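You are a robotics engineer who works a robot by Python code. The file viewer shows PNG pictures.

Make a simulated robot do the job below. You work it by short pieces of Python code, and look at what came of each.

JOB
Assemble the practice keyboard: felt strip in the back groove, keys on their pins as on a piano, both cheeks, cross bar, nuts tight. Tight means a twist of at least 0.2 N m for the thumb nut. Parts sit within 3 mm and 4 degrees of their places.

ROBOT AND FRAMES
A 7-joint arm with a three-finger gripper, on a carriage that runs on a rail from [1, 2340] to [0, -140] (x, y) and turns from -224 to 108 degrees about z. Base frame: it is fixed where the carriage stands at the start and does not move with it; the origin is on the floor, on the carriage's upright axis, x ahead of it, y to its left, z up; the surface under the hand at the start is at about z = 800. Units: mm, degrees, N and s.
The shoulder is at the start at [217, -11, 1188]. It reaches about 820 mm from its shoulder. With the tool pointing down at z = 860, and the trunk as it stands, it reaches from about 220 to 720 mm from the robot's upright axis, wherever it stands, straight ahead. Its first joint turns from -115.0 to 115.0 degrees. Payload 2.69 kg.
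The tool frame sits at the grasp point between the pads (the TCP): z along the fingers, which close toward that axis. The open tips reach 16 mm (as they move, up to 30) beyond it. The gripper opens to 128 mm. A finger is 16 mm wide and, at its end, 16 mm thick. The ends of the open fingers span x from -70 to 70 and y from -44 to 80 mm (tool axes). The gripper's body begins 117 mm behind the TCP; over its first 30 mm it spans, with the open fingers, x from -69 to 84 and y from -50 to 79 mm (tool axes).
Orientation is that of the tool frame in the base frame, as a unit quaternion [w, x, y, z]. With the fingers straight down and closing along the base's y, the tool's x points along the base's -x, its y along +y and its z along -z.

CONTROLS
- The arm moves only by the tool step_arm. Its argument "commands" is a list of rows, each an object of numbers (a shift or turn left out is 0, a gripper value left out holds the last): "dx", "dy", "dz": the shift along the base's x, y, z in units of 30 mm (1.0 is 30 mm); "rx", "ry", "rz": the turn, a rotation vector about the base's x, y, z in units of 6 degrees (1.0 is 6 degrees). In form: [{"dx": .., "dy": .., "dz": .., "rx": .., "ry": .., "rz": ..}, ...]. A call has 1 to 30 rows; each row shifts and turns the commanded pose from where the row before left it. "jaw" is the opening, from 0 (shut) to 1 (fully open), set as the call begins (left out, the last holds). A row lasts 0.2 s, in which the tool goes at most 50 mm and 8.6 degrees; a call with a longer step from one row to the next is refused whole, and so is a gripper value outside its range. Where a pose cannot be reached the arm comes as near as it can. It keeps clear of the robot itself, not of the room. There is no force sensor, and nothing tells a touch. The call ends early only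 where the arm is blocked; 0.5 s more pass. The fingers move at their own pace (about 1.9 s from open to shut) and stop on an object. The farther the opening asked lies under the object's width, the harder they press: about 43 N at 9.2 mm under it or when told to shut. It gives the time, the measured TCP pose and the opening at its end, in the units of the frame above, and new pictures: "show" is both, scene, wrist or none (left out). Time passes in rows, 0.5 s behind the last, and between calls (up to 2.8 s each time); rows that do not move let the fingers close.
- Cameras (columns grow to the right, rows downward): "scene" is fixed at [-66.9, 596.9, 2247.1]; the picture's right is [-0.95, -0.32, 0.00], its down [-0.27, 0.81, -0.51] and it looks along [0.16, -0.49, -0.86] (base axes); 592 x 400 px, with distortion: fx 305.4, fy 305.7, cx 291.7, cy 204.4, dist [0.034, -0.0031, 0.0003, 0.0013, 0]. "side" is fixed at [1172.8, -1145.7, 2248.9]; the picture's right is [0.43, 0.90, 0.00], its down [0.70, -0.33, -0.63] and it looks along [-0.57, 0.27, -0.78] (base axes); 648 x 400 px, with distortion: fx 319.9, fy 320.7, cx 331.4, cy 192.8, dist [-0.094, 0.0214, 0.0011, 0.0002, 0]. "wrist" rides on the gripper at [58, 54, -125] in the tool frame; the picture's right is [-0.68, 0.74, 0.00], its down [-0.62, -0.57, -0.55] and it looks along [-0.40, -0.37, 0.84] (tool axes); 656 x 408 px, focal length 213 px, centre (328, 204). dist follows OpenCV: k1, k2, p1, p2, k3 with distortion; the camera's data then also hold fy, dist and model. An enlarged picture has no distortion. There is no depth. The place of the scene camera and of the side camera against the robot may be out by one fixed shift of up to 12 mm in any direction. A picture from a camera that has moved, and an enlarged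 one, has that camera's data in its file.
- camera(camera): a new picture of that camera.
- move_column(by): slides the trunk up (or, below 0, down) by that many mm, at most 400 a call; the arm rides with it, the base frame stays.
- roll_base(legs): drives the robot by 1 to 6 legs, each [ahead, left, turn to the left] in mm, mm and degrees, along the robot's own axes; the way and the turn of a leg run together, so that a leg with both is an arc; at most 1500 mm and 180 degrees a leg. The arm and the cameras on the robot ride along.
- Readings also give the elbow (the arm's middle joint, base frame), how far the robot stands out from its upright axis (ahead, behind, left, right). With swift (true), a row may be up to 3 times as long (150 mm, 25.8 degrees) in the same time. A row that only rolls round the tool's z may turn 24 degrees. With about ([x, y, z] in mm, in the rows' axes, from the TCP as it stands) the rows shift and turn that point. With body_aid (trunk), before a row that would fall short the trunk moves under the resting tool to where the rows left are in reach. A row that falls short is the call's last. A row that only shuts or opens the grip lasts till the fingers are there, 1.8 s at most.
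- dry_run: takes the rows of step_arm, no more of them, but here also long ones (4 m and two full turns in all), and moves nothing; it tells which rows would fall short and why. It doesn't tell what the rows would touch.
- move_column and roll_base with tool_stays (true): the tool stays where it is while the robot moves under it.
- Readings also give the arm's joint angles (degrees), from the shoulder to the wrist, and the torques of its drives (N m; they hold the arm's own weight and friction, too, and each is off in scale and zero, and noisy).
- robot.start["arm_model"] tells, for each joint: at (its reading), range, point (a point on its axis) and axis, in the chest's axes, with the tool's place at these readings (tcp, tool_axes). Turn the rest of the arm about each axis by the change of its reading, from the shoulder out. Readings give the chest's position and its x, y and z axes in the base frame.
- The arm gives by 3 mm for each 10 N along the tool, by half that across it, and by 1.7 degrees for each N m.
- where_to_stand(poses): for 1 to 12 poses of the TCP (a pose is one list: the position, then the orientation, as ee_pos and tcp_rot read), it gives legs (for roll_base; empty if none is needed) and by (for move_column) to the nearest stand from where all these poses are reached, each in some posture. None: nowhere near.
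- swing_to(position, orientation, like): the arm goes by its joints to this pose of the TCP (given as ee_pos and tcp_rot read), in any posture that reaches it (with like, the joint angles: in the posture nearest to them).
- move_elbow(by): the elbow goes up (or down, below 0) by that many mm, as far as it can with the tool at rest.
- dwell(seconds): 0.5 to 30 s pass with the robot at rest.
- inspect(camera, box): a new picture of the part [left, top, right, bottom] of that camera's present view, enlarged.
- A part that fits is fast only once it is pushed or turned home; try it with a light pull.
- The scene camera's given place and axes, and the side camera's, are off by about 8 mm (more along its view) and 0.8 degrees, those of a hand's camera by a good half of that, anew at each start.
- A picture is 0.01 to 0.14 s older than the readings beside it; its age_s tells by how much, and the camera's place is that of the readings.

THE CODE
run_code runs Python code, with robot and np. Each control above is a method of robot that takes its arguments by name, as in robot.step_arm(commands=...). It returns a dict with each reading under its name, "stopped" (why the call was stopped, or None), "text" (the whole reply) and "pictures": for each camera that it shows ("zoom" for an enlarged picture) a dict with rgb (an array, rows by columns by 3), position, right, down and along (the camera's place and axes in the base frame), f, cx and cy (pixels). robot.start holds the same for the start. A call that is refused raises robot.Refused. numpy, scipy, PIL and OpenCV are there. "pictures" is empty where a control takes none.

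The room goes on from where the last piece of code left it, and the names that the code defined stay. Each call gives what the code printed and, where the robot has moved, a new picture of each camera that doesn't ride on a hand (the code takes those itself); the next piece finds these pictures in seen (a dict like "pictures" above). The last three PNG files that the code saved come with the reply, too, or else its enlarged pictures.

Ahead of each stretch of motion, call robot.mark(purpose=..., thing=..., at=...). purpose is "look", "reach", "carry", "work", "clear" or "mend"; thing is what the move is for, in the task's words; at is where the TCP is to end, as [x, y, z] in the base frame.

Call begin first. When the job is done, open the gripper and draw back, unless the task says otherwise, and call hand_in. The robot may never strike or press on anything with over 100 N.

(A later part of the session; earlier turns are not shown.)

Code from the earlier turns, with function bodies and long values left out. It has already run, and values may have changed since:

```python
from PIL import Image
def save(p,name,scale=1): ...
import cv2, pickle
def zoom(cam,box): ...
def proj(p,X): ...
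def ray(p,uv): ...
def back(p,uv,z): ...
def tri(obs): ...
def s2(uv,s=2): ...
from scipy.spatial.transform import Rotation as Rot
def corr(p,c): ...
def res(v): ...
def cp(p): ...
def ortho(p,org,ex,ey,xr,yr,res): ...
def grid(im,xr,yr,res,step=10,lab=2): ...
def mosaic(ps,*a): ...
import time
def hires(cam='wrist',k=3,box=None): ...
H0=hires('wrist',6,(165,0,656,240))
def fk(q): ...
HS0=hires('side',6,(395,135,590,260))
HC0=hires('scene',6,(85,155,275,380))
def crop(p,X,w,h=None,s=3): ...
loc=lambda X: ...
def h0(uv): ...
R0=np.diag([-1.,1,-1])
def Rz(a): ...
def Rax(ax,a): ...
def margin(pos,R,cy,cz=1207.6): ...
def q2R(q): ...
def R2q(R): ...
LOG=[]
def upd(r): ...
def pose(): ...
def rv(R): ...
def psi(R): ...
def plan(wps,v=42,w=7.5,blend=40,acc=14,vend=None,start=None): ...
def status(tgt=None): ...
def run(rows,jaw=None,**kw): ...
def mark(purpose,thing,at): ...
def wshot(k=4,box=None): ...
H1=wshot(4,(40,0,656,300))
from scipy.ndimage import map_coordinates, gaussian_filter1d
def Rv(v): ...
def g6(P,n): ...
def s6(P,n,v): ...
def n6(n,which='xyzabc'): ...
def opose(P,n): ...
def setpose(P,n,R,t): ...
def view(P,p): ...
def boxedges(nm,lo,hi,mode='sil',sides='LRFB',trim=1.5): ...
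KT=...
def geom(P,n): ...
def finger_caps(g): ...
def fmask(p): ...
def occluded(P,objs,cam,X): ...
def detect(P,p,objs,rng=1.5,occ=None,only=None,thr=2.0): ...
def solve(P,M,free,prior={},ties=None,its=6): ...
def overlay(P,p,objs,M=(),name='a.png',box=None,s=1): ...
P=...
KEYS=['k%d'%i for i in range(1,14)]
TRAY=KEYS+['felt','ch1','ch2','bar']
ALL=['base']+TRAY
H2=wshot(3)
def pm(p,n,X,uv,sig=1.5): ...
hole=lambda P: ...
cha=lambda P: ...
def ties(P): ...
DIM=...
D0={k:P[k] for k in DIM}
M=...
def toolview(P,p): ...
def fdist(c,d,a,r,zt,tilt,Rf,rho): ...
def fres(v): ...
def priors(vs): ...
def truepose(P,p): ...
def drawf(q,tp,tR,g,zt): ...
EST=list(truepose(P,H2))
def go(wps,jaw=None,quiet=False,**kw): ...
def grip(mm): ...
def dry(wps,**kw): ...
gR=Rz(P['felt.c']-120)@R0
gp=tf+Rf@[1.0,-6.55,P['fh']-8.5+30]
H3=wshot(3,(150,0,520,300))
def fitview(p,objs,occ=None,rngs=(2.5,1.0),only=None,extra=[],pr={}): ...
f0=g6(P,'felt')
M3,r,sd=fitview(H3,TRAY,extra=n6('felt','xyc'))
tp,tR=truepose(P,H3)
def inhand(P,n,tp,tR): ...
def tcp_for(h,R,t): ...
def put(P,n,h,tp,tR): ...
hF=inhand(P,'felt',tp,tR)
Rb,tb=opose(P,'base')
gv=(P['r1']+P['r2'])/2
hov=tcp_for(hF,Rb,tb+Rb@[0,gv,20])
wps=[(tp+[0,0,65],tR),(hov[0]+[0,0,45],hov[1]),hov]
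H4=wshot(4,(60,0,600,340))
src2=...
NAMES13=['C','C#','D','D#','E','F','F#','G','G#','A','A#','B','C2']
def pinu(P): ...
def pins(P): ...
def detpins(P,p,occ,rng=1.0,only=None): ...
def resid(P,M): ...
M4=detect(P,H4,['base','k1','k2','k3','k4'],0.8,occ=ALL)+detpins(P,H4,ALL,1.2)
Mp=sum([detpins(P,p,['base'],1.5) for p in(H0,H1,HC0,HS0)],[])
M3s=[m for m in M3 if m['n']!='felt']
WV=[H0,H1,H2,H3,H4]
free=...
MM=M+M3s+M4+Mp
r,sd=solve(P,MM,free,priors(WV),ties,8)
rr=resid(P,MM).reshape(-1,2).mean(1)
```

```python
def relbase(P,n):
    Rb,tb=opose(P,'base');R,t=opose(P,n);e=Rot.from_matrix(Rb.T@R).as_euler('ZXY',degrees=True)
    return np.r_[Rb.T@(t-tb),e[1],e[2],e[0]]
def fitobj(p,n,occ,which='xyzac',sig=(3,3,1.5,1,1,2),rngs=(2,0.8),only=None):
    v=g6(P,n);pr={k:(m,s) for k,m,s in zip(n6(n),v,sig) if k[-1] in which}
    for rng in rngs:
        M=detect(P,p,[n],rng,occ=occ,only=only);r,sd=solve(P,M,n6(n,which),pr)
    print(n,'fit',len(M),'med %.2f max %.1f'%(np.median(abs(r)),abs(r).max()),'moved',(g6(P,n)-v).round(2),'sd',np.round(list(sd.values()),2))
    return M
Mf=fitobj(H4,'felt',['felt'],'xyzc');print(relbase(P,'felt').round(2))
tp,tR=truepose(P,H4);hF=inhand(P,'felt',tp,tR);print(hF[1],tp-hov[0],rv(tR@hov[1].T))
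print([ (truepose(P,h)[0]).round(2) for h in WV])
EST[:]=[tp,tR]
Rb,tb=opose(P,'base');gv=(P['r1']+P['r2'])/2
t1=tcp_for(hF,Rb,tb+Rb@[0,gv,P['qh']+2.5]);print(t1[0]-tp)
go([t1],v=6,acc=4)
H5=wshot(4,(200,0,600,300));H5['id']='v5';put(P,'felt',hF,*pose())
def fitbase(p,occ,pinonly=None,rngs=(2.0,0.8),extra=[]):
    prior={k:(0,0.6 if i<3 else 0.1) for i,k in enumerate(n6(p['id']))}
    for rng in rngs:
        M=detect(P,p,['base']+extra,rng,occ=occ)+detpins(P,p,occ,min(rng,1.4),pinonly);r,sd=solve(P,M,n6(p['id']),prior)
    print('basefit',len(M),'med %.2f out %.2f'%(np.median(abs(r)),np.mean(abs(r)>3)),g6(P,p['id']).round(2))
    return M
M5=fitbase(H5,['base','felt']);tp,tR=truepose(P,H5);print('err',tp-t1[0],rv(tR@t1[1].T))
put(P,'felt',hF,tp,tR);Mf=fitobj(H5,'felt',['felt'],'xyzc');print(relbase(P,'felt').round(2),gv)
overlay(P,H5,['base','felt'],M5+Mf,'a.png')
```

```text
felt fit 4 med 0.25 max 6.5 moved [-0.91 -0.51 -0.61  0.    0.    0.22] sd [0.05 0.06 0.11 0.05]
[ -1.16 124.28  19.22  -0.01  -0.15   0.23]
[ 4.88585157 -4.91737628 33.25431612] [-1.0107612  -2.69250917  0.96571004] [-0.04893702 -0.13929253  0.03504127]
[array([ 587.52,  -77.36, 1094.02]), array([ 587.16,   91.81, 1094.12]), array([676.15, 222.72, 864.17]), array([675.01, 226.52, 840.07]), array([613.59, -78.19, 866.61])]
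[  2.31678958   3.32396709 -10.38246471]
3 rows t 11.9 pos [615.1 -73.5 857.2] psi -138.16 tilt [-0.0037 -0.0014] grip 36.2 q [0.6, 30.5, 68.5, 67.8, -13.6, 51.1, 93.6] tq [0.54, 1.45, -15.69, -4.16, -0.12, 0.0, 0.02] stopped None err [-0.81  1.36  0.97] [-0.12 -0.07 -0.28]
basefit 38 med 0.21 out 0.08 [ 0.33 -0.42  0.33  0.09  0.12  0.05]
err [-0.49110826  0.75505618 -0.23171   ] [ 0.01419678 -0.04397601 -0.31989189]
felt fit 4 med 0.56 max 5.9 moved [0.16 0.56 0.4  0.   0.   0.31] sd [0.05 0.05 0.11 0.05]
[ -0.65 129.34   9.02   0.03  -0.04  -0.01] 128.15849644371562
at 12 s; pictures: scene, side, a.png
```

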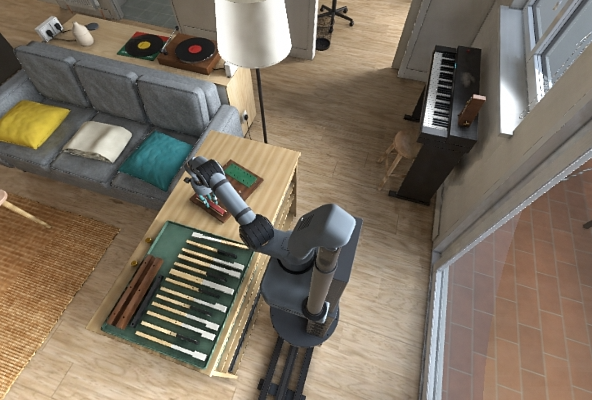

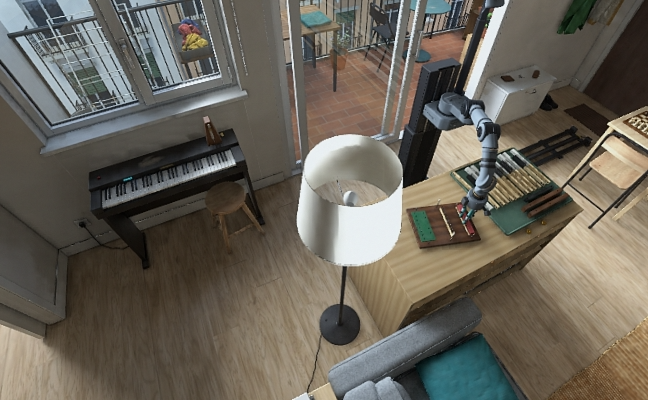

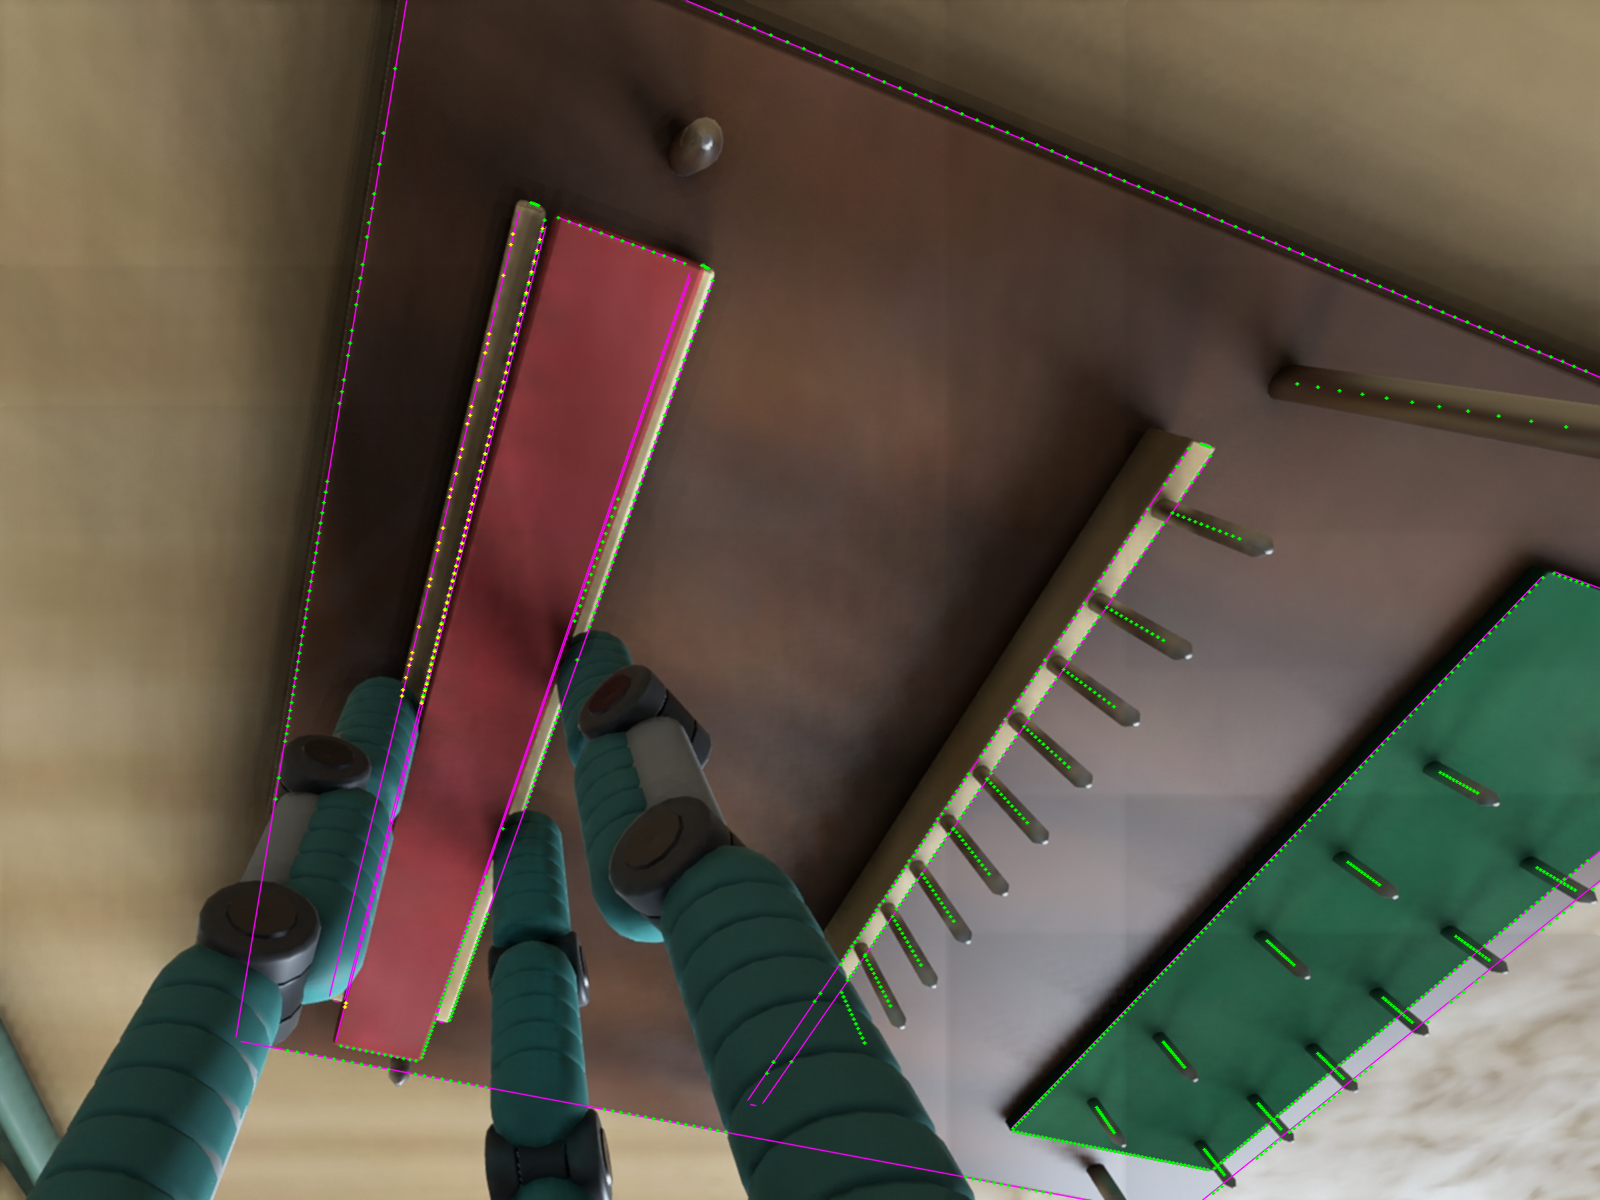

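```python
def planview(p,z,xr,yr,res=0.2,name='a.png',lines=(),vl=(),step=10):
    Rb,tb=opose(P,'base');im,m=ortho(view(P,p),tb+[0,0,z],Rb[:,0],Rb[:,1],xr,yr,res);im=grid(im,xr,yr,res,step,1 if step/res>35 else 2)
    for y in lines:
        c=int(round((yr[1]-y)/res))
        for x in range(0,im.shape[1],16):im[c,x:x+4]=(0,255,0)
    for x in vl:
        c=int(round((x-xr[0])/res))
        for y in range(0,im.shape[0],16):im[y:y+4,c]=(0,255,0)
    if name:Image.fromarray(im).save(name)
    return im
ln=(P['r1']+P['qt'],P['r2']-P['qt'])
Image.fromarray(np.vstack([planview(H5,9+12.5,(-105,105),(105,152),0.15,None,ln),planview(H4,19.2+12.5,(-105,105),(105,152),0.15,None,ln),planview(H5,P['qh'],(-105,105),(105,152),0.15,None,ln)])).save('a.png')
```

```text
at 12 s; pictures: a.png
```

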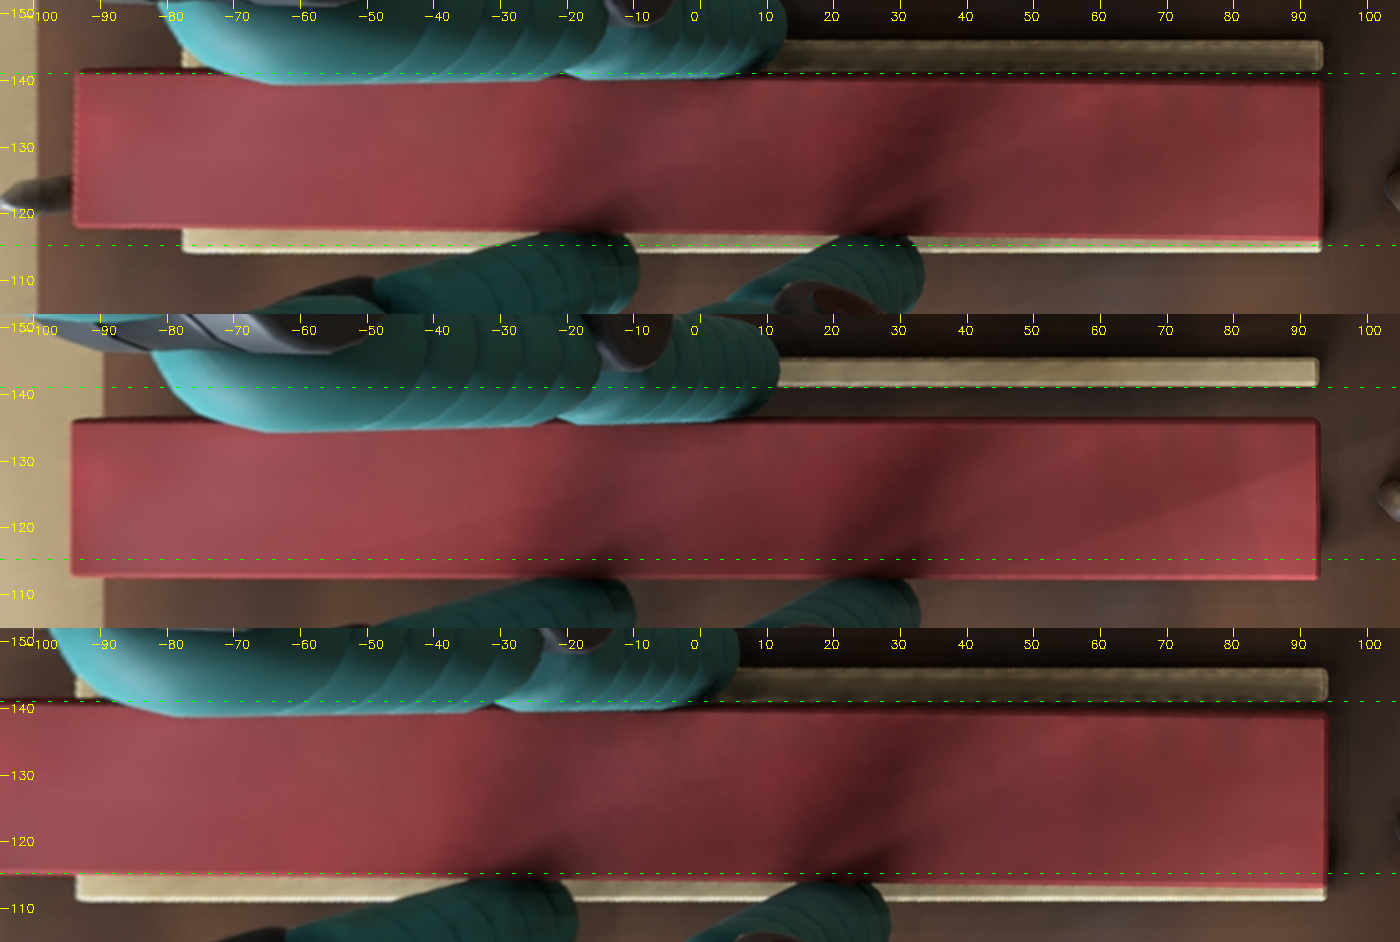

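```python
EST[:]=[tp,tR]
t2=(tp+Rb@[0.4,-0.4,-4.8],Rz(0.55)@tR)
go([t2],v=3,acc=3)
H6=wshot(4,(200,0,600,300));H6['id']='v6';put(P,'felt',hF,*t2)
M6=fitbase(H6,['base','felt']);tp,tR=truepose(P,H6);print('err',tp-t2[0],rv(tR@t2[1].T),tp)
planview(H6,tp[2]-33.25+12.5-tb[2],(-105,105),(105,152),0.15,'a.png',ln);
```

```text
3 rows t 12.9 pos [615.8 -75.  852.6] psi -137.69 tilt [-0.0026  0.0011] grip 35.5 q [0.9, 30.2, 69.3, 67.2, -13.5, 50.9, 93.1] tq [0.41, 1.53, -15.64, -4.08, -0.03, -0.1, 0.04] stopped None err [ 0.12 -0.39  1.4 ] [ 0.02 -0.09 -0.04]
basefit 33 med 0.21 out 0.03 [ 1.23  0.32 -1.26 -0.01  0.07  0.01]
err [ 0.62719954 -0.19880208  0.74675024] [-0.13318683  0.04844427  0.03938725] [616.30829655 -74.807151   851.94419217]
at 13 s; pictures: scene, side, a.png
```

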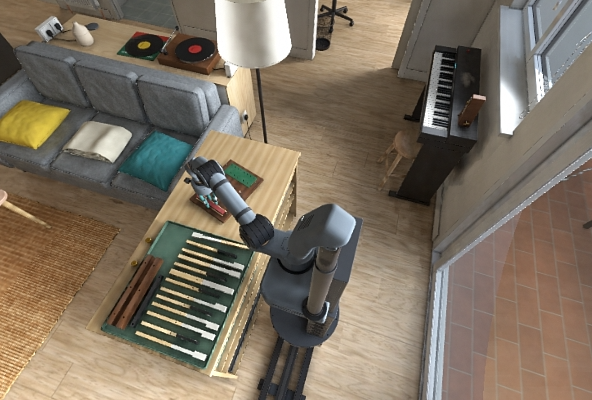

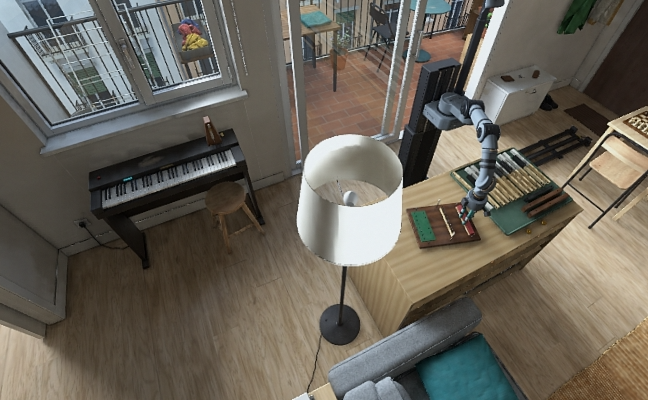

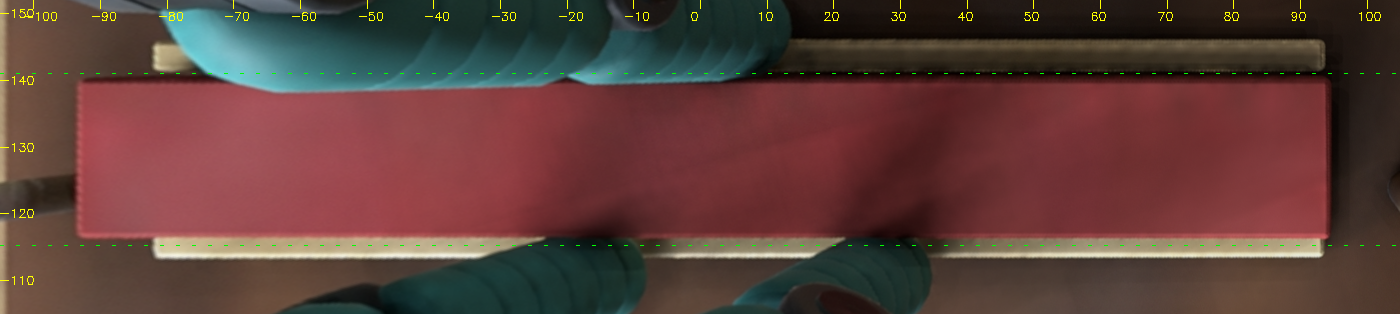

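```python
EST[:]=[tp,tR]
mark('clear','felt strip',tp+[0,0,40])
grip(42)
H7=wshot(4,(200,0,600,300));H7['id']='v7'
s6(P,'felt',[*(tb+Rb@[0.3,128.2,0]),0,0,P['base.c']])
M7=fitbase(H7,['base','felt']);tp7,tR7=truepose(P,H7);print('moved',tp7-tp,rv(tR7@tR.T))
planview(H7,12.5,(-105,105),(105,152),0.15,'a.png',ln)
for h in(H1,H2,H3,H4,H5,H6,H7):
    a,b=truepose(P,h);r=h['read'];fp,fR=fk(r['joint angles']);fp=fp+[0,169.7,1207.6]
    print(h['id'],'fk-true',(fp-a).round(2),rv(fR@b.T).round(2),' read-true',(r['ee_pos']-a).round(2),rv(q2R(r['tcp_rot'])@b.T).round(2),r['joint angles'],r['elbow'],r['chest position'])
for r in LOG: fp,fR=fk(r['joint angles']);print((fp+[0,169.7,1207.6]).round(2),round(psi(fR),2),np.degrees(fR[:2,2]).round(2))
```

```text
t 13.5 pos [615.9 -75.2 852.6] psi -137.69 tilt [-0.0026  0.0011] grip 41.6 q [0.9, 30.2, 69.3, 67.2, -13.5, 50.9, 93.1] tq [0.44, 1.58, -15.61, -4.03, -0.05, -0.01, 0.01] stopped None err [-0.41 -0.39  0.66] [ 0.15 -0.14 -0.08]
basefit 34 med 0.32 out 0.06 [ 1.31  0.51 -0.82 -0.2   0.22  0.02]
moved [0.20513054 0.08650578 0.42822332] [-0.18942674  0.14406588  0.0012656 ]
v1 fk-true [-0.52  0.62 -0.82] [0.01 0.04 0.09]  read-true [-0.16 -0.11  0.38] [-0.02  0.    0.03] [4.0, 6.2, 25.2, 93.0, -20.2, 72.8, -30.4] [369.1, 132.9, 1454.4] [-0.3, 169.2, 1208.0]
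v2 fk-true [-1.21  0.39 -0.63] [ 0.09 -0.01  0.18]  read-true [ 0.25 -0.72 -0.57] [ 0.07 -0.06  0.02] [-10.1, 7.0, 66.4, 70.7, -12.9, 50.1, 19.4] [490.0, 211.2, 1289.4] [0.3, 170.2, 1207.8]
v3 fk-true [-0.85 -0.35 -0.59] [-0.01 -0.    0.09]  read-true [-0.01 -0.72 -0.37] [ 0.03  0.01 -0.  ] [-10.6, 7.0, 69.9, 69.4, -12.8, 47.3, 21.3] [493.7, 214.3, 1272.6] [0.1, 170.2, 1207.8]
v4 fk-true [0.44 0.46 0.04] [-0.09 -0.05  0.19]  read-true [-0.39  1.09  0.09] [ 0.04  0.12 -0.04] [0.9, 30.7, 66.9, 68.5, -13.9, 52.0, 92.3] [455.1, 23.1, 1286.9] [0.1, 170.3, 1207.8]
v5 fk-true [ 0.13  1.21 -0.09] [-0.06 -0.04  0.18]  read-true [-0.32  0.61  1.2 ] [-0.13 -0.02  0.04] [0.6, 30.5, 68.5, 67.8, -13.6, 51.1, 93.6] [456.8, 22.6, 1281.2] [0.1, 170.4, 1207.8]
v6 fk-true [-0.41  1.04 -0.6 ] [ 0.12 -0.08  0.12]  read-true [-0.51 -0.19  0.66] [ 0.15 -0.14 -0.08] [0.9, 30.2, 69.3, 67.2, -13.5, 50.9, 93.1] [454.8, 24.9, 1277.4] [0.1, 170.3, 1207.8]
v7 fk-true [-0.62  0.96 -1.03] [ 0.31 -0.22  0.12]  read-true [-0.61 -0.48  0.23] [ 0.34 -0.28 -0.08] [0.9, 30.2, 69.3, 67.2, -13.5, 50.9, 93.1] [454.8, 24.9, 1277.4] [0.1, 170.3, 1207.8]
[ 586.64   92.43 1093.3 ] -0.05 [-0.04  0.04]
[674.94 223.11 863.54] -29.63 [-0.13  0.17]
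[674.24 226.04 839.62] -29.66 [-0.1   0.17]
[674.16 226.18 839.49] -29.7 [ 0.07 -0.29]
[614.03 -77.73 866.65] -137.46 [-0.09 -0.11]
[615.55 -72.9  855.91] -138.02 [-0.19 -0.01]
[615.89 -73.77 851.35] -137.5 [-0.21  0.03]
[615.89 -73.77 851.35] -137.5 [-0.21  0.03]
at 14 s; pictures: scene, side, a.png
```

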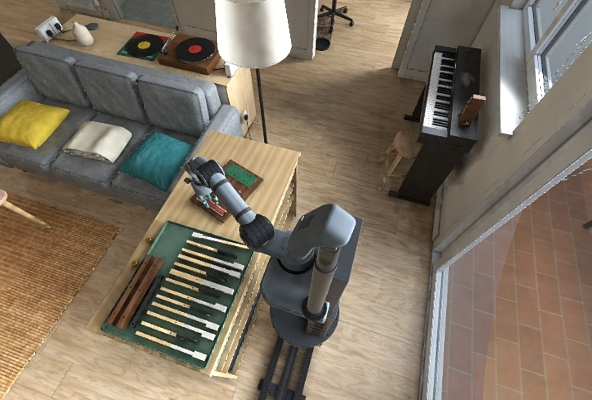

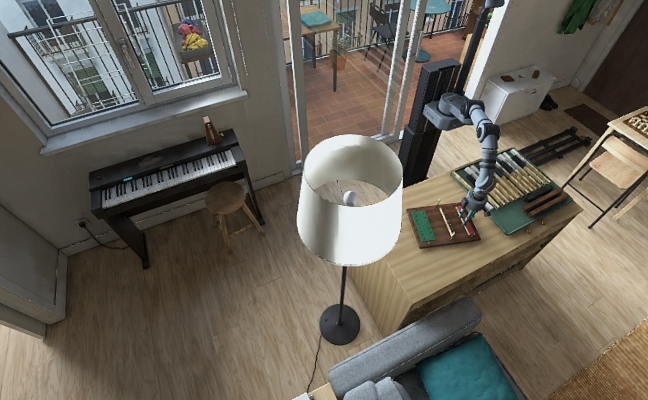

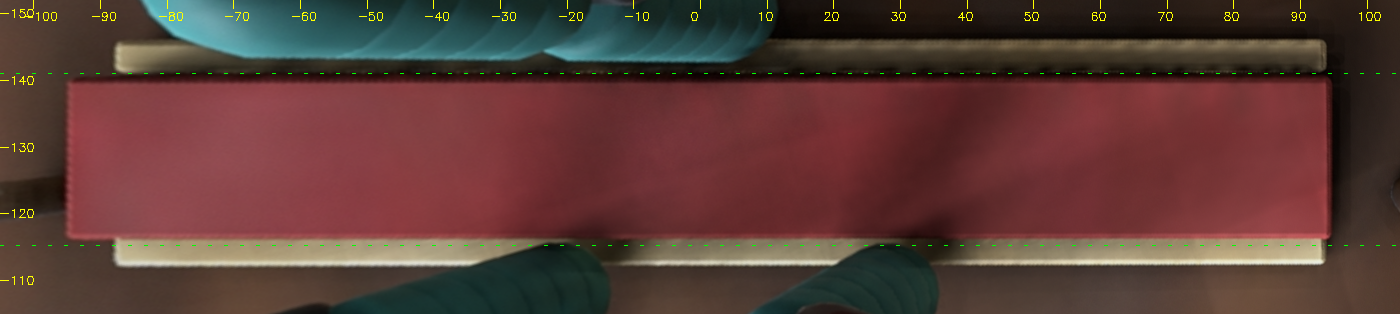

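```python
g6_=cv2.cvtColor(H6['rgb'],cv2.COLOR_RGB2GRAY);g7_=cv2.cvtColor(H7['rgb'],cv2.COLOR_RGB2GRAY)
Image.fromarray(np.dstack([g6_,g7_,g7_])).save('a.png')
for M_ in(M6,M7):
    rr=resid(P,M_).reshape(-1,2);print([(m['e'],*np.round(x*m['sig']*m['mm'],2).tolist()) for m,x in zip(M_,rr)])
a=hires('side',6,(440,195,490,245));b=hires('scene',6,(185,185,245,230))
X=tb+Rb@[0,128,10]
ia,ib=crop(view(P,a),X,200,220,4),crop(view(P,b),X,260,220,4)
def draw(q,X,col=(0,255,0)):
    cv2.polylines(q['rgb'],[(proj(q,X)*16).astype(np.int32)],True,col,1,cv2.LINE_AA,4)
for q in(ia,ib):draw(q,tb+np.array([[-93.5,116.5,12.5],[93.5,116.5,12.5],[93.5,139.8,12.5],[-93.5,139.8,12.5]])@Rb.T)
Image.fromarray(np.hstack([ia['rgb'],ib['rgb']])).save('b.png')
```

```text
[('outL', 0.04, -0.11), ('outR', 0.14, 0.06), ('outB', 0.08, -0.1), ('greenR', -0.35, -0.39), ('balR', -0.18, -0.22), ('balF', -0.04, -0.16), ('balB', 0.11, 0.04), ('r1R', -0.15, -0.08), ('r1F', -0.06, -0.23), ('r2R', 0.16, 0.16), ('r2F', 0.11, 0.11), ('r2B', 0.05, -0.01), ('fC', -0.04, -0.04), ('fC#', -0.0, -0.0), ('fD', -0.05, -0.05), ('fD#', -0.01, -0.01), ('bE', 0.0, 0.0), ('fE', -0.05, -0.05), ('bF', -0.0, -0.0), ('fF', -0.05, -0.05), ('bF#', 0.04, 0.04), ('fF#', -0.02, -0.02), ('bG', 0.04, 0.04), ('fG', -0.01, -0.01), ('bG#', 0.04, 0.04), ('fG#', 0.02, 0.02), ('bA', 0.04, 0.04), ('fA', -0.02, -0.02), ('bA#', 0.06, 0.06), ('fA#', 0.02, 0.02), ('bB', 0.06, 0.06), ('bC2', 0.06, 0.06), ('sR', -0.14, -0.14)]
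[('outL', 0.03, -0.79), ('outR', 0.36, 0.15), ('outF', -0.42, -0.04), ('outB', 0.05, -0.05), ('greenR', -0.31, -0.28), ('balR', -0.17, -0.21), ('balF', -0.01, -0.09), ('balB', 0.21, 0.23), ('r1R', -0.14, 0.04), ('r1F', 0.11, -0.06), ('r2R', 0.12, 0.12), ('r2F', 0.12, 0.14), ('r2B', -0.78, -0.93), ('fC', -0.07, -0.07), ('fC#', -0.03, -0.03), ('fD', -0.09, -0.09), ('fD#', -0.02, -0.02), ('bE', 0.2, 0.2), ('fE', -0.07, -0.07), ('bF', 0.04, 0.04), ('fF', -0.03, -0.03), ('bF#', 0.06, 0.06), ('fF#', -0.0, -0.0), ('bG', 0.06, 0.06), ('fG', -0.04, -0.04), ('bG#', 0.07, 0.07), ('fG#', 0.0, 0.0), ('bA', 0.04, 0.04), ('fA', -0.03, -0.03), ('bA#', 0.07, 0.07), ('fA#', 0.03, 0.03), ('bB', 0.06, 0.06), ('bC2', 0.07, 0.07), ('sR', -0.16, -0.16)]
at 14 s; pictures: a.png, b.png
```

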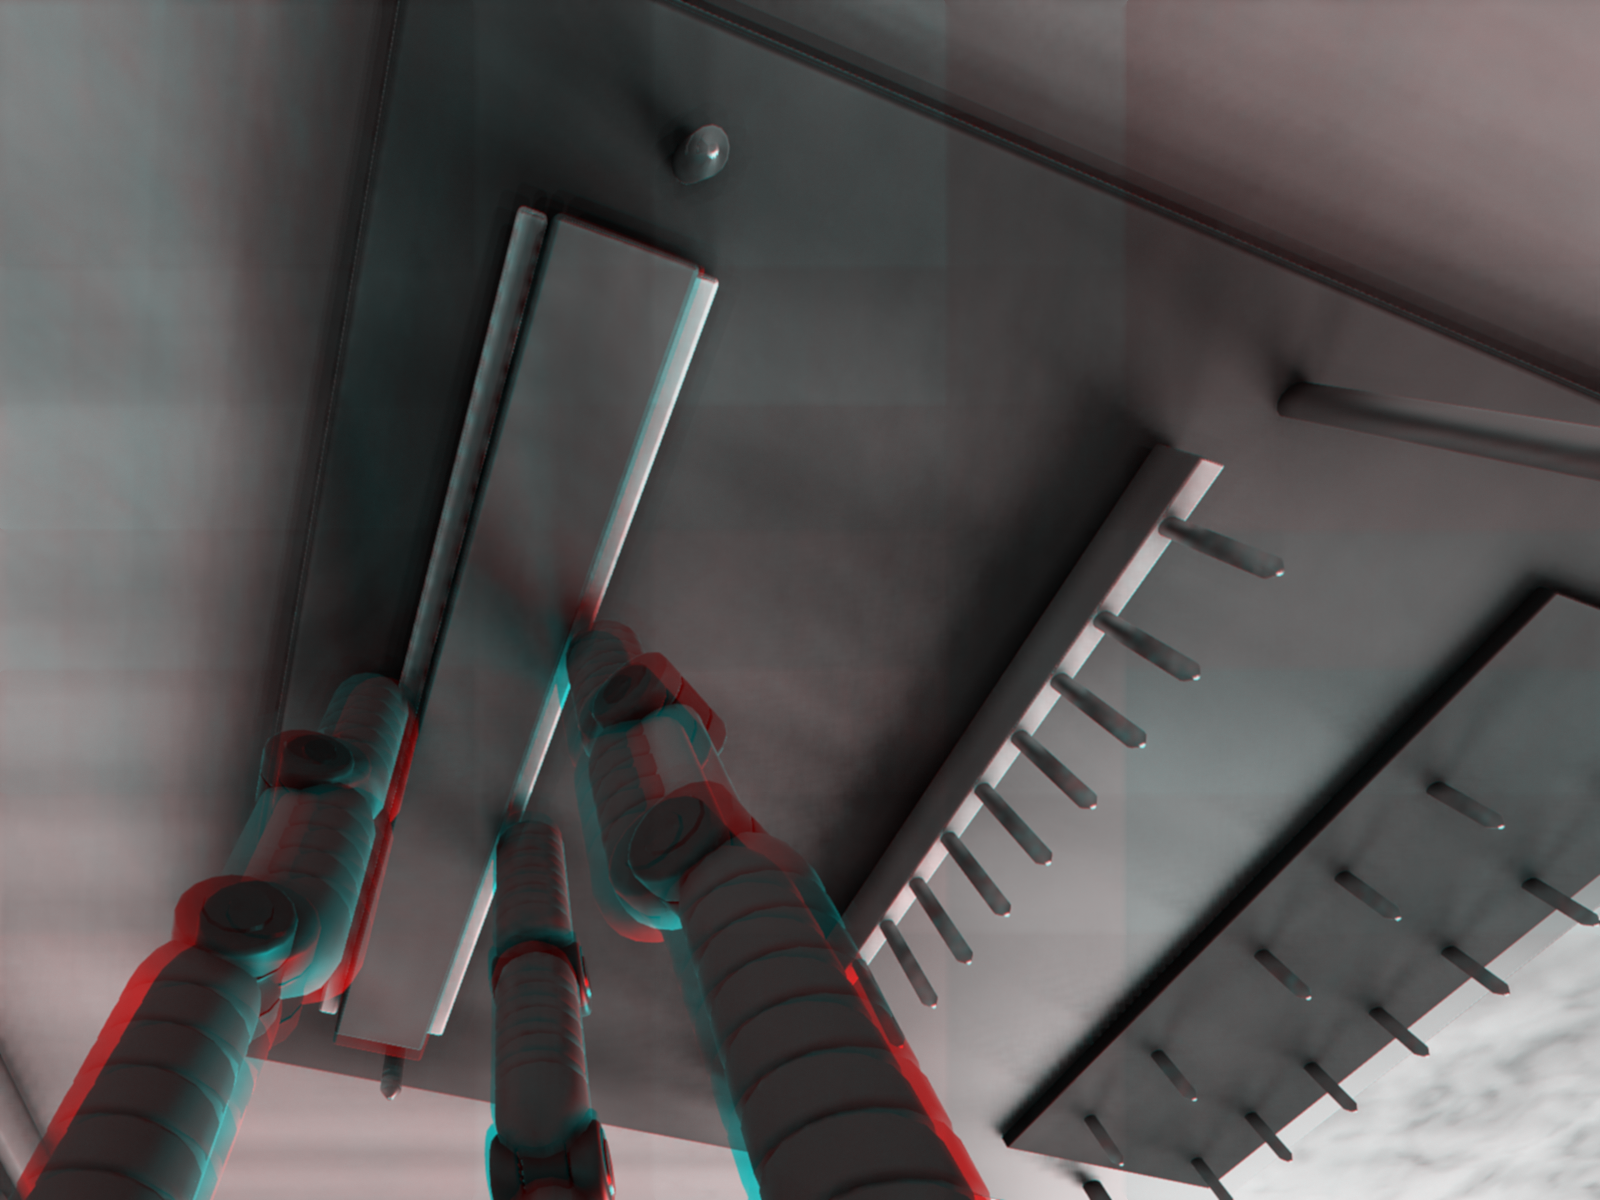

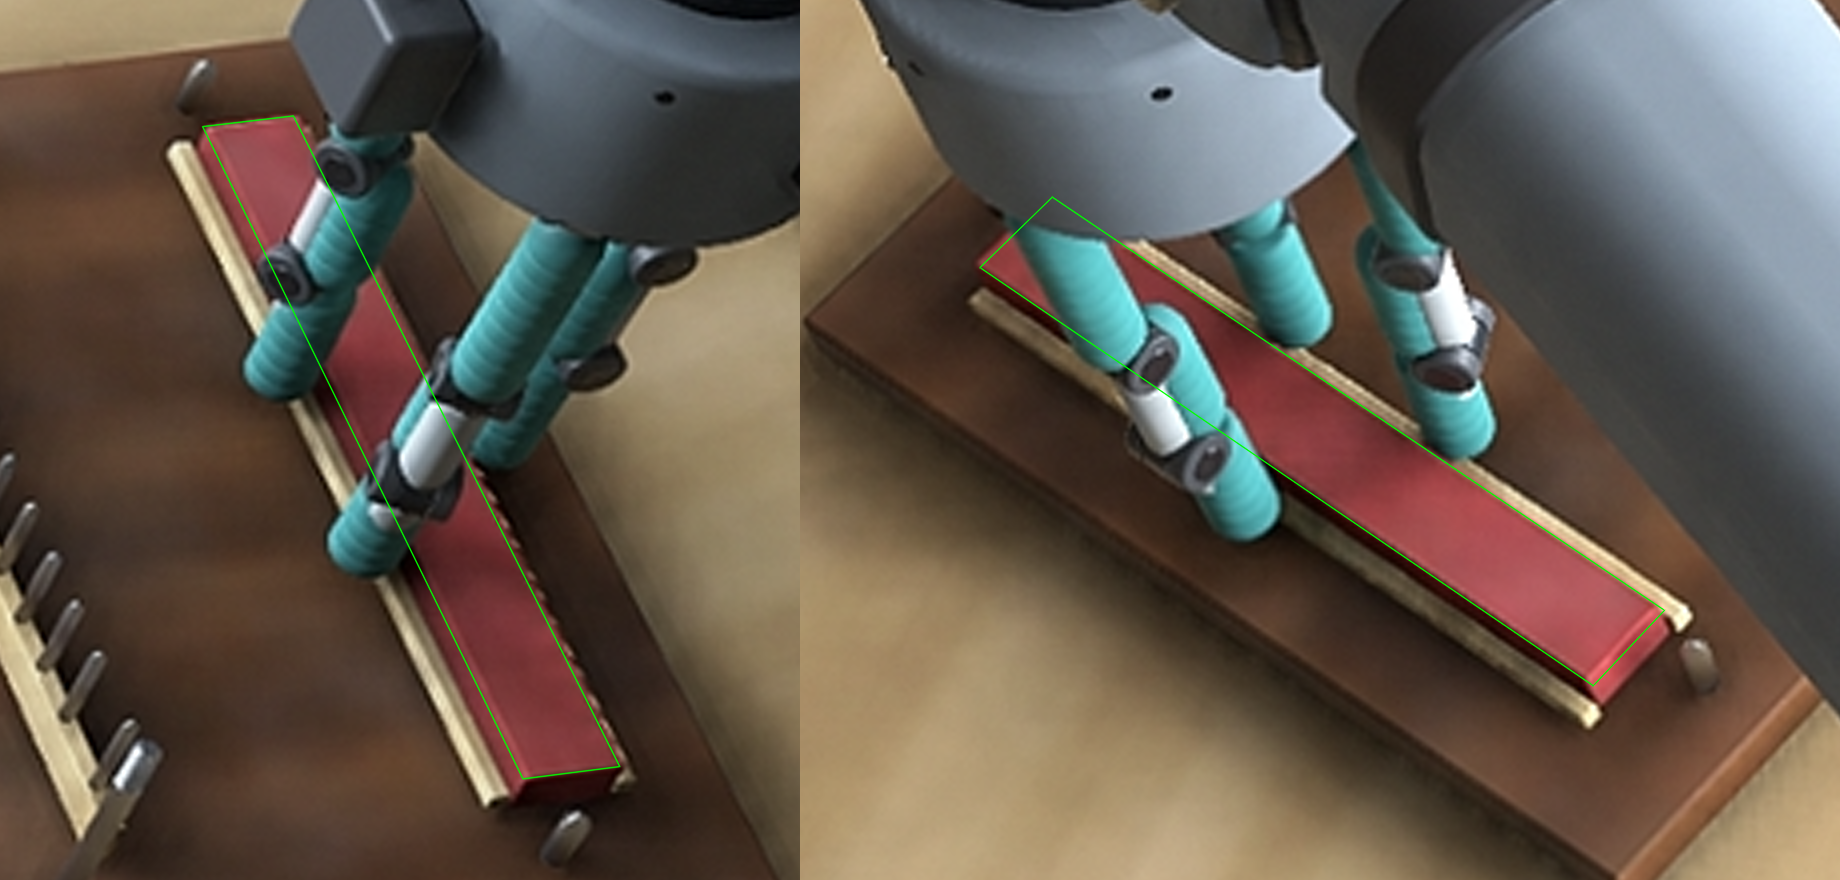

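```python
EST[:]=truepose(P,H6)
e=rv(EST[1]@(Rz(psi(EST[1]))@R0).T);print(e)
GV=58.;DEPTH=12.
def gw(n): return 2*((P['w'+KT[n]]+16)/1.5-8)
def keygrasp(n,gv=GV,du=0,depth=DEPTH):
    R,t=opose(P,n);r=(P['w'+KT[n]]+16)/1.5
    return t+R@[r/4+du,gv,P['Hk']-depth+29.6],Rz(P[n+'.c']-30)@R0
g8=keygrasp('k8',du=0.8);print(g8[0],psi(g8[1]))
mark('reach','key C',g8[0])
wps=[(EST[0]+[0,0,50],EST[1]),(g8[0]+[0,0,65],g8[1]),(g8[0]+[0,0,19],g8[1])]
dry(wps,blend=35,vend=7)
go(wps,blend=35,vend=7)
H8=wshot(3,(100,0,560,330));H8['id']='v8'
M8,r,sd=fitview(H8,KEYS,occ=TRAY)
def landing(p):
    a,b=truepose(P,p);fp,fR=fk(p['read']['joint angles']);fp=fp+np.array([0,CY,1207.6])
    print('true-cmd',(a-EST[0]).round(2),rv(b@EST[1].T).round(2),'| fk-cmd',(fp-EST[0]).round(2),rv(fR@EST[1].T).round(2));return a,b
CY=169.7
landing(H8);overlay(P,H8,KEYS,M8,'a.png')
```

```text
[-0.08753504  0.28386429 -0.00029705]
[552.68132315 405.14361877 845.09100339] -119.87852702660287
18 every row is in reach
18 rows t 17.6 pos [552.1 406.3 863.6] psi -120.15 tilt [0.0035 0.002 ] grip 41.6 q [-46.3, 28.4, 57.4, 94.5, -8.2, 32.4, 129.4] tq [0.37, 1.71, -14.03, -2.91, 0.04, -0.11, -0.05] stopped None err [-0.58  1.16 -0.49] [ 0.11 -0.2  -0.28]
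fit 97 med 0.60 out 0.08 [ 0.42  0.33 -0.88 -0.04 -0.03  0.06]
true-cmd [-0.3   2.31 -0.21] [ 0.07 -0.1  -0.21] | fk-cmd [-1.43  1.94 -0.45] [ 0.07 -0.12  0.07]
at 18 s; pictures: scene, side, a.png
```

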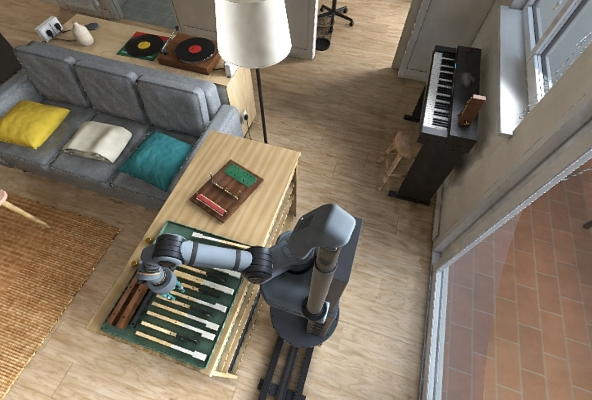

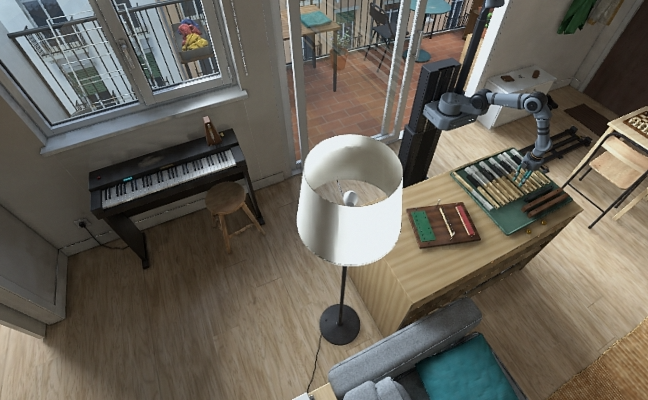

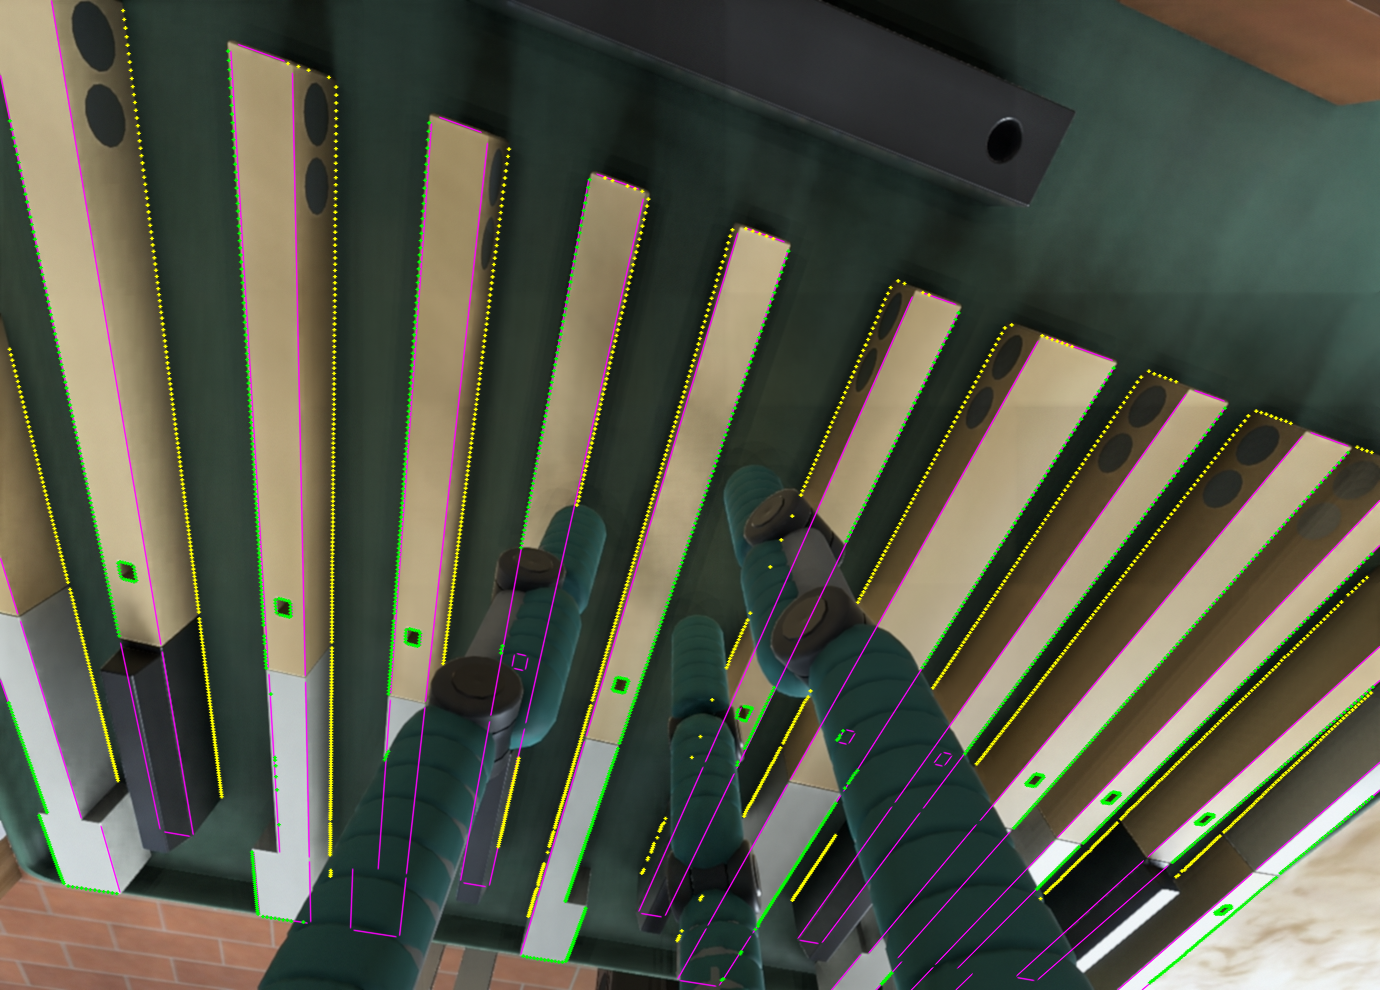

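```python
src3=r'''
def polarity(n,en):
    # colour weights of the inside against the outside, or None for any contrast
    if n in KT:
        if en.startswith('hole'):return np.array([-.6,-.6,-.5])
        if en.startswith('blk'):return np.array([-.58,-.58,-.58])
        return np.array([.65,.58,.45]) if en.startswith('wood') else np.array([.58,.58,.58])
    if n=='base':
        if en.startswith('green'):return np.array([-.6,.8,0.])
        if en.startswith('out'):return np.array([-.4,-.7,-.5])
        return np.array([.55,.65,.5])
    if n=='felt':return np.array([.55,-.75,-.2])
    return None
def detect(P,p,objs,rng=1.5,occ=None,only=None,thr=2.0):
    q=view(P,p);im=p['rgb'];h,w=im.shape[:2];M=[];fm=fmask(p)
    for n in objs:
        R,t=opose(P,n);c=(q['position']-t)@R
        for en,(a,b,nn,z0,z1,mode) in geom(P,n)[0].items():
            if only and not only(n,en):continue
            off=(c[0]-a[0])*nn[0]+(c[1]-a[1])*nn[1];near=off>0
            if mode=='far' and off>-0.15*c[2]:continue
            if mode=='near' and not near:continue
            lev=0 if (mode in('sil','near') and near) else 1;z=(z0,z1)[lev]
            A=R@[*a,z]+t;Bq=R@[*b,z]+t;L=np.linalg.norm(Bq-A);N=int(np.clip(L/1.5,7,120))
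            X=A+(Bq-A)*np.linspace(0,1,N)[:,None];dep=(X-q['position'])@q['along']
            ok=dep>30
            if ok.sum()<4:continue
            X=X[ok];dep=dep[ok];uv=proj(q,X);tg=uv[-1]-uv[0];ln=np.linalg.norm(tg)
            if ln<5:continue
            tg/=ln;nr=np.array([-tg[1],tg[0]]);rp=np.maximum(rng*q['f']/dep*0.8,2.0);mx=int(np.ceil(min(rp.max(),40)))+4
            sg=np.sign((proj(q,X[0]-R@[*nn,0])[0]-uv[0])@nr)   # +1 if the inside lies along nr
            ok=(uv[:,0]>mx)&(uv[:,0]<w-mx)&(uv[:,1]>mx)&(uv[:,1]<h-mx)
            ok&=~occluded(P,occ or objs,q['position'],X)
            if n=='base' or n=='felt':
                oo=[o for o in (occ or []) if o not in('base',n)]
                for s_ in(-2,2): ok&=~occluded(P,oo,q['position'],X+s_*(R@[*nn,0]))
            if fm is not None: ok&=fm[(uv[:,1]//4).astype(int).clip(0,fm.shape[0]-1),(uv[:,0]//4).astype(int).clip(0,fm.shape[1]-1)]==0
            if ok.sum()<max(4,0.12*N):continue
            uv=uv[ok];rp=rp[ok];dep=dep[ok];s=np.arange(-mx,mx+.01,0.5)
            G=(uv[:,None,None]+s[None,:,None,None]*nr+np.array([-1.,0,1])[None,None,:,None]*tg).astype(np.float32)
            v=cv2.remap(im,G[...,0].reshape(len(uv),-1),G[...,1].reshape(len(uv),-1),cv2.INTER_LINEAR).astype(float).reshape(len(uv),len(s),3,3).mean(2)
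            gv_=gaussian_filter1d(v,1.6,axis=1,order=1,mode='nearest')*2;pol=polarity(n,en)
            g=np.linalg.norm(gv_,axis=2) if pol is None else sg*(gv_@pol)
            pk=np.zeros(g.shape,bool);pk[:,1:-1]=(g[:,1:-1]>=g[:,:-2])&(g[:,1:-1]>g[:,2:])
            sc=np.where(pk&(np.abs(s)[None]<=rp[:,None]),g*np.exp(-0.5*(s[None]/rp[:,None])**2),0);j=sc.argmax(1);i=np.arange(len(uv))
            ok=sc[i,j]>thr
            if ok.sum()<4:continue
            i=i[ok];j=j[ok];d=s[j]+0.25*(g[i,j-1]-g[i,j+1])/(g[i,j-1]-2*g[i,j]+g[i,j+1]-1e-9);x=(uv[i]-uv[0])@tg
            rs=np.random.RandomState(0);best=None
            for _ in range(40):
                k,l=rs.choice(len(x),2,replace=False)
                if abs(x[k]-x[l])<1e-6:continue
                inl=np.abs(d-d[k]-(d[l]-d[k])/(x[l]-x[k])*(x-x[k]))<0.6
                if best is None or inl.sum()>best.sum():best=inl
            if best is None or best.sum()<max(4,0.45*len(x),0.25*len(uv)):continue
            co=np.polyfit(x[best],d[best],1);m,sd=x[best].mean(),x[best].std()
            pts=np.array([uv[0]+tg*xx+nr*np.polyval(co,xx) for xx in(m-sd,m+sd)])
            dm=np.median(dep);sig=np.hypot(np.hypot(0.25,0.08*q['f']/dm),0.9/np.sqrt(best.sum()))*(1 if sd>8 else 1.5)
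            if lev==0 or (n=='base' and near) or en.startswith('out'):sig*=1.6
            M.append(dict(p=p,n=n,e=en,lev=lev,pts=pts,sig=sig,all=uv[0]+tg*x[best][:,None]+nr*d[best][:,None],mm=dm/q['f']))
    return M
def fmask(p):
    if p['cam']!='wrist' or 'tcp' not in p: return None
    if 'fm2' in p: return p['fm2']
    h,w=p['rgb'].shape[:2];s=4
    im=cv2.resize(p['rgb'],(w//s,h//s),interpolation=cv2.INTER_AREA).astype(float)
    teal=((im[...,2]>0.88*im[...,1])&(im[...,1]>1.45*im[...,0]+4)&(im[...,2]>1.45*im[...,0]+4)).astype(np.uint8)
    teal=cv2.morphologyEx(teal,cv2.MORPH_OPEN,np.ones((5,5),np.uint8))
    nl,lab,st,_=cv2.connectedComponentsWithStats(teal)
    teal=np.isin(lab,[i for i in range(1,nl) if st[i,4]>150]).astype(np.uint8)
    teal=cv2.morphologyEx(teal,cv2.MORPH_CLOSE,np.ones((int(p['f']/70),1),np.uint8))
    p['fm2']=cv2.dilate(teal,np.ones((3,3),np.uint8));return p['fm2']
'''
exec(src3)
H8b=wshot(4,(0,0,656,340));H8b['id']='v8'
s6(P,'feltB',[*(tb+Rb@[0,128.2,0]),0,0,P['base.c']]);s6(P,'felt',f0)
# look-alike keys get sizes of their own for this fit
KT['k8']='F';KT['k11']='B'
for a,b in(('F','C'),('B','E')):
    for s in('w','hc'):P[s+a]=P[s+b];D0[s+a]=P[s+b];DIM.append(s+a)
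P['wE']=P['wB']=D0['wE']=D0['wB']=12.5
WV=[H0,H1,H2,H3,H4,H8b]
free=DIM+['tz']+n6('base','xyzc')+sum([n6(n,'xyc') for n in TRAY],[])+n6('scene')+n6('side')+n6('wrist')+sum([n6(v['id']) for v in WV],[])
t=time.time()
for it in range(2):
    s6(P,'felt',f0 if it==0 else fS)
    MM=sum([detect(P,p,ALL,0.9) for p in(HC0,H0,H1,H2)],[])+detect(P,HS0,['base','felt','ch1','ch2','bar','k1','k2'],0.9,occ=ALL)+detect(P,H3,KEYS+['ch1','ch2'],0.9,occ=ALL)+detect(P,H8b,KEYS+['bar'],0.9)
    MM+=sum([detpins(P,p,['base'],1.0) for p in(H0,H1,HC0,HS0)],[]);fS=g6(P,'felt')
    put(P,'felt',hF,*truepose(P,H4));MM+=detect(P,H4,['base','k1','k2','k3','k4'],0.8,occ=ALL)+detpins(P,H4,ALL,1.0);s6(P,'felt',fS)
    r,sd=solve(P,MM,free,priors(WV),ties,6);print(len(MM),np.median(abs(r)),np.mean(abs(r)>3),time.time()-t);fS=g6(P,'felt')
print({k:round(P[k],2) for k in DIM+['tz']})
for n in['scene','side','wrist','v0','v1','v2','v3','v4','v8','base']+KEYS:print(n,g6(P,n).round(2))
landing(H8b)
xr,yr=(300,650),(385,545)
im,_=ortho(view(P,H8b),[0,0,P['tz']+P['Hk']],[1,0,0],[0,1,0],xr,yr,0.22);Image.fromarray(grid(im,xr,yr,0.22)).save('a.png')
```

```text
621 0.24256837478484 0.01610305958132045 13.778764963150024
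628 0.25026307064617764 0.015127388535031847 28.747461080551147
{'bw': 124.83, 'bl': 169.57, 'gw': 94.23, 'g0': -152.94, 'g1': -74.94, 'gh': 4.01, 'rw': 94.12, 'pv': 17.47, 'rt': 2.43, 'rh': 13.52, 'r1': 112.48, 'r2': 142.57, 'qt': 2.16, 'qh': 5.61, 'wA': 12.51, 'wb': 12.56, 'wC': 12.55, 'wD': 15.86, 'wT': 22.47, 'wE': 12.52, 'wG': 12.49, 'Hk': 19.82, 'Hw': 19.69, 'Lr': 140.29, 'Lw': 28.3, 'Lb': 128.73, 'Ls': 130.8, 'Lf': 180.25, 'hx': 2.25, 'hy': 3.23, 'hw': 22.5, 'hcA': -1.65, 'hcC': 5.04, 'hcD': 0.03, 'hcT': 0.01, 'hcE': -4.81, 'hcG': 1.56, 'fl': 93.56, 'fw': 11.97, 'fh': 12.36, 'cw': 12.03, 'cl0': 163.28, 'cl1': 163.28, 'chh': 36.94, 'al': 119.48, 'aw': 8.8, 'ah': 21.92, 'dv': 120.65, 'W': 23.55, 'pu': 0.12, 'dpv': 0.17, 'fvb': -90.56, 'fvw': -137.68, 'su': 107.76, 'sv': 0.74, 'wF': 12.49, 'hcF': 5.06, 'wB': 12.57, 'hcB': -4.97, 'tz': 807.85}
scene [ -1.26  -6.24 -14.39   0.35  -0.29  -0.36]
side [ 0.97 -6.44 -3.69  0.31  0.03 -0.12]
wrist [  2.2    0.19 -14.04   0.3    0.13   0.5 ]
v0 [ 0.6   0.03  0.7  -0.02 -0.   -0.04]
v1 [-0.84 -0.46 -0.53 -0.07  0.05 -0.08]
v2 [ 0.79  0.6   0.98 -0.01 -0.03  0.03]
v3 [-0.36  0.01  0.26  0.02 -0.01  0.  ]
v4 [-0.26 -0.22 -0.61  0.01  0.01  0.03]
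v8 [ 0.07  0.06 -0.78 -0.01 -0.03  0.05]
base [ 578.02 -189.64  814.82    0.      0.    -17.33]
k1 [444.84 111.06 807.85   0.     0.    93.94]
k2 [494.8  164.92 807.85   0.     0.   -89.94]
k3 [494.76 210.02 807.85   0.     0.   -89.92]
k4 [494.76 245.04 807.85   0.     0.   -89.94]
k5 [494.76 285.1  807.85   0.     0.   -89.93]
k6 [494.74 325.11 807.85   0.     0.   -89.92]
k7 [494.62 365.21 807.85   0.     0.   -89.94]
k8 [494.37 410.32 807.85   0.     0.   -89.91]
k9 [494.62 445.5  807.85   0.     0.   -90.  ]
k10 [494.25 480.42 807.85   0.     0.   -89.94]
k11 [494.16 520.49 807.85   0.     0.   -89.95]
k12 [494.28 565.64 807.85   0.     0.   -89.95]
k13 [494.24 607.36 807.85   0.     0.   -89.88]
true-cmd [-0.65  2.04 -0.11] [ 0.1  -0.11 -0.21] | fk-cmd [-1.43  1.94 -0.45] [ 0.07 -0.12  0.07]
at 18 s; pictures: a.png
```

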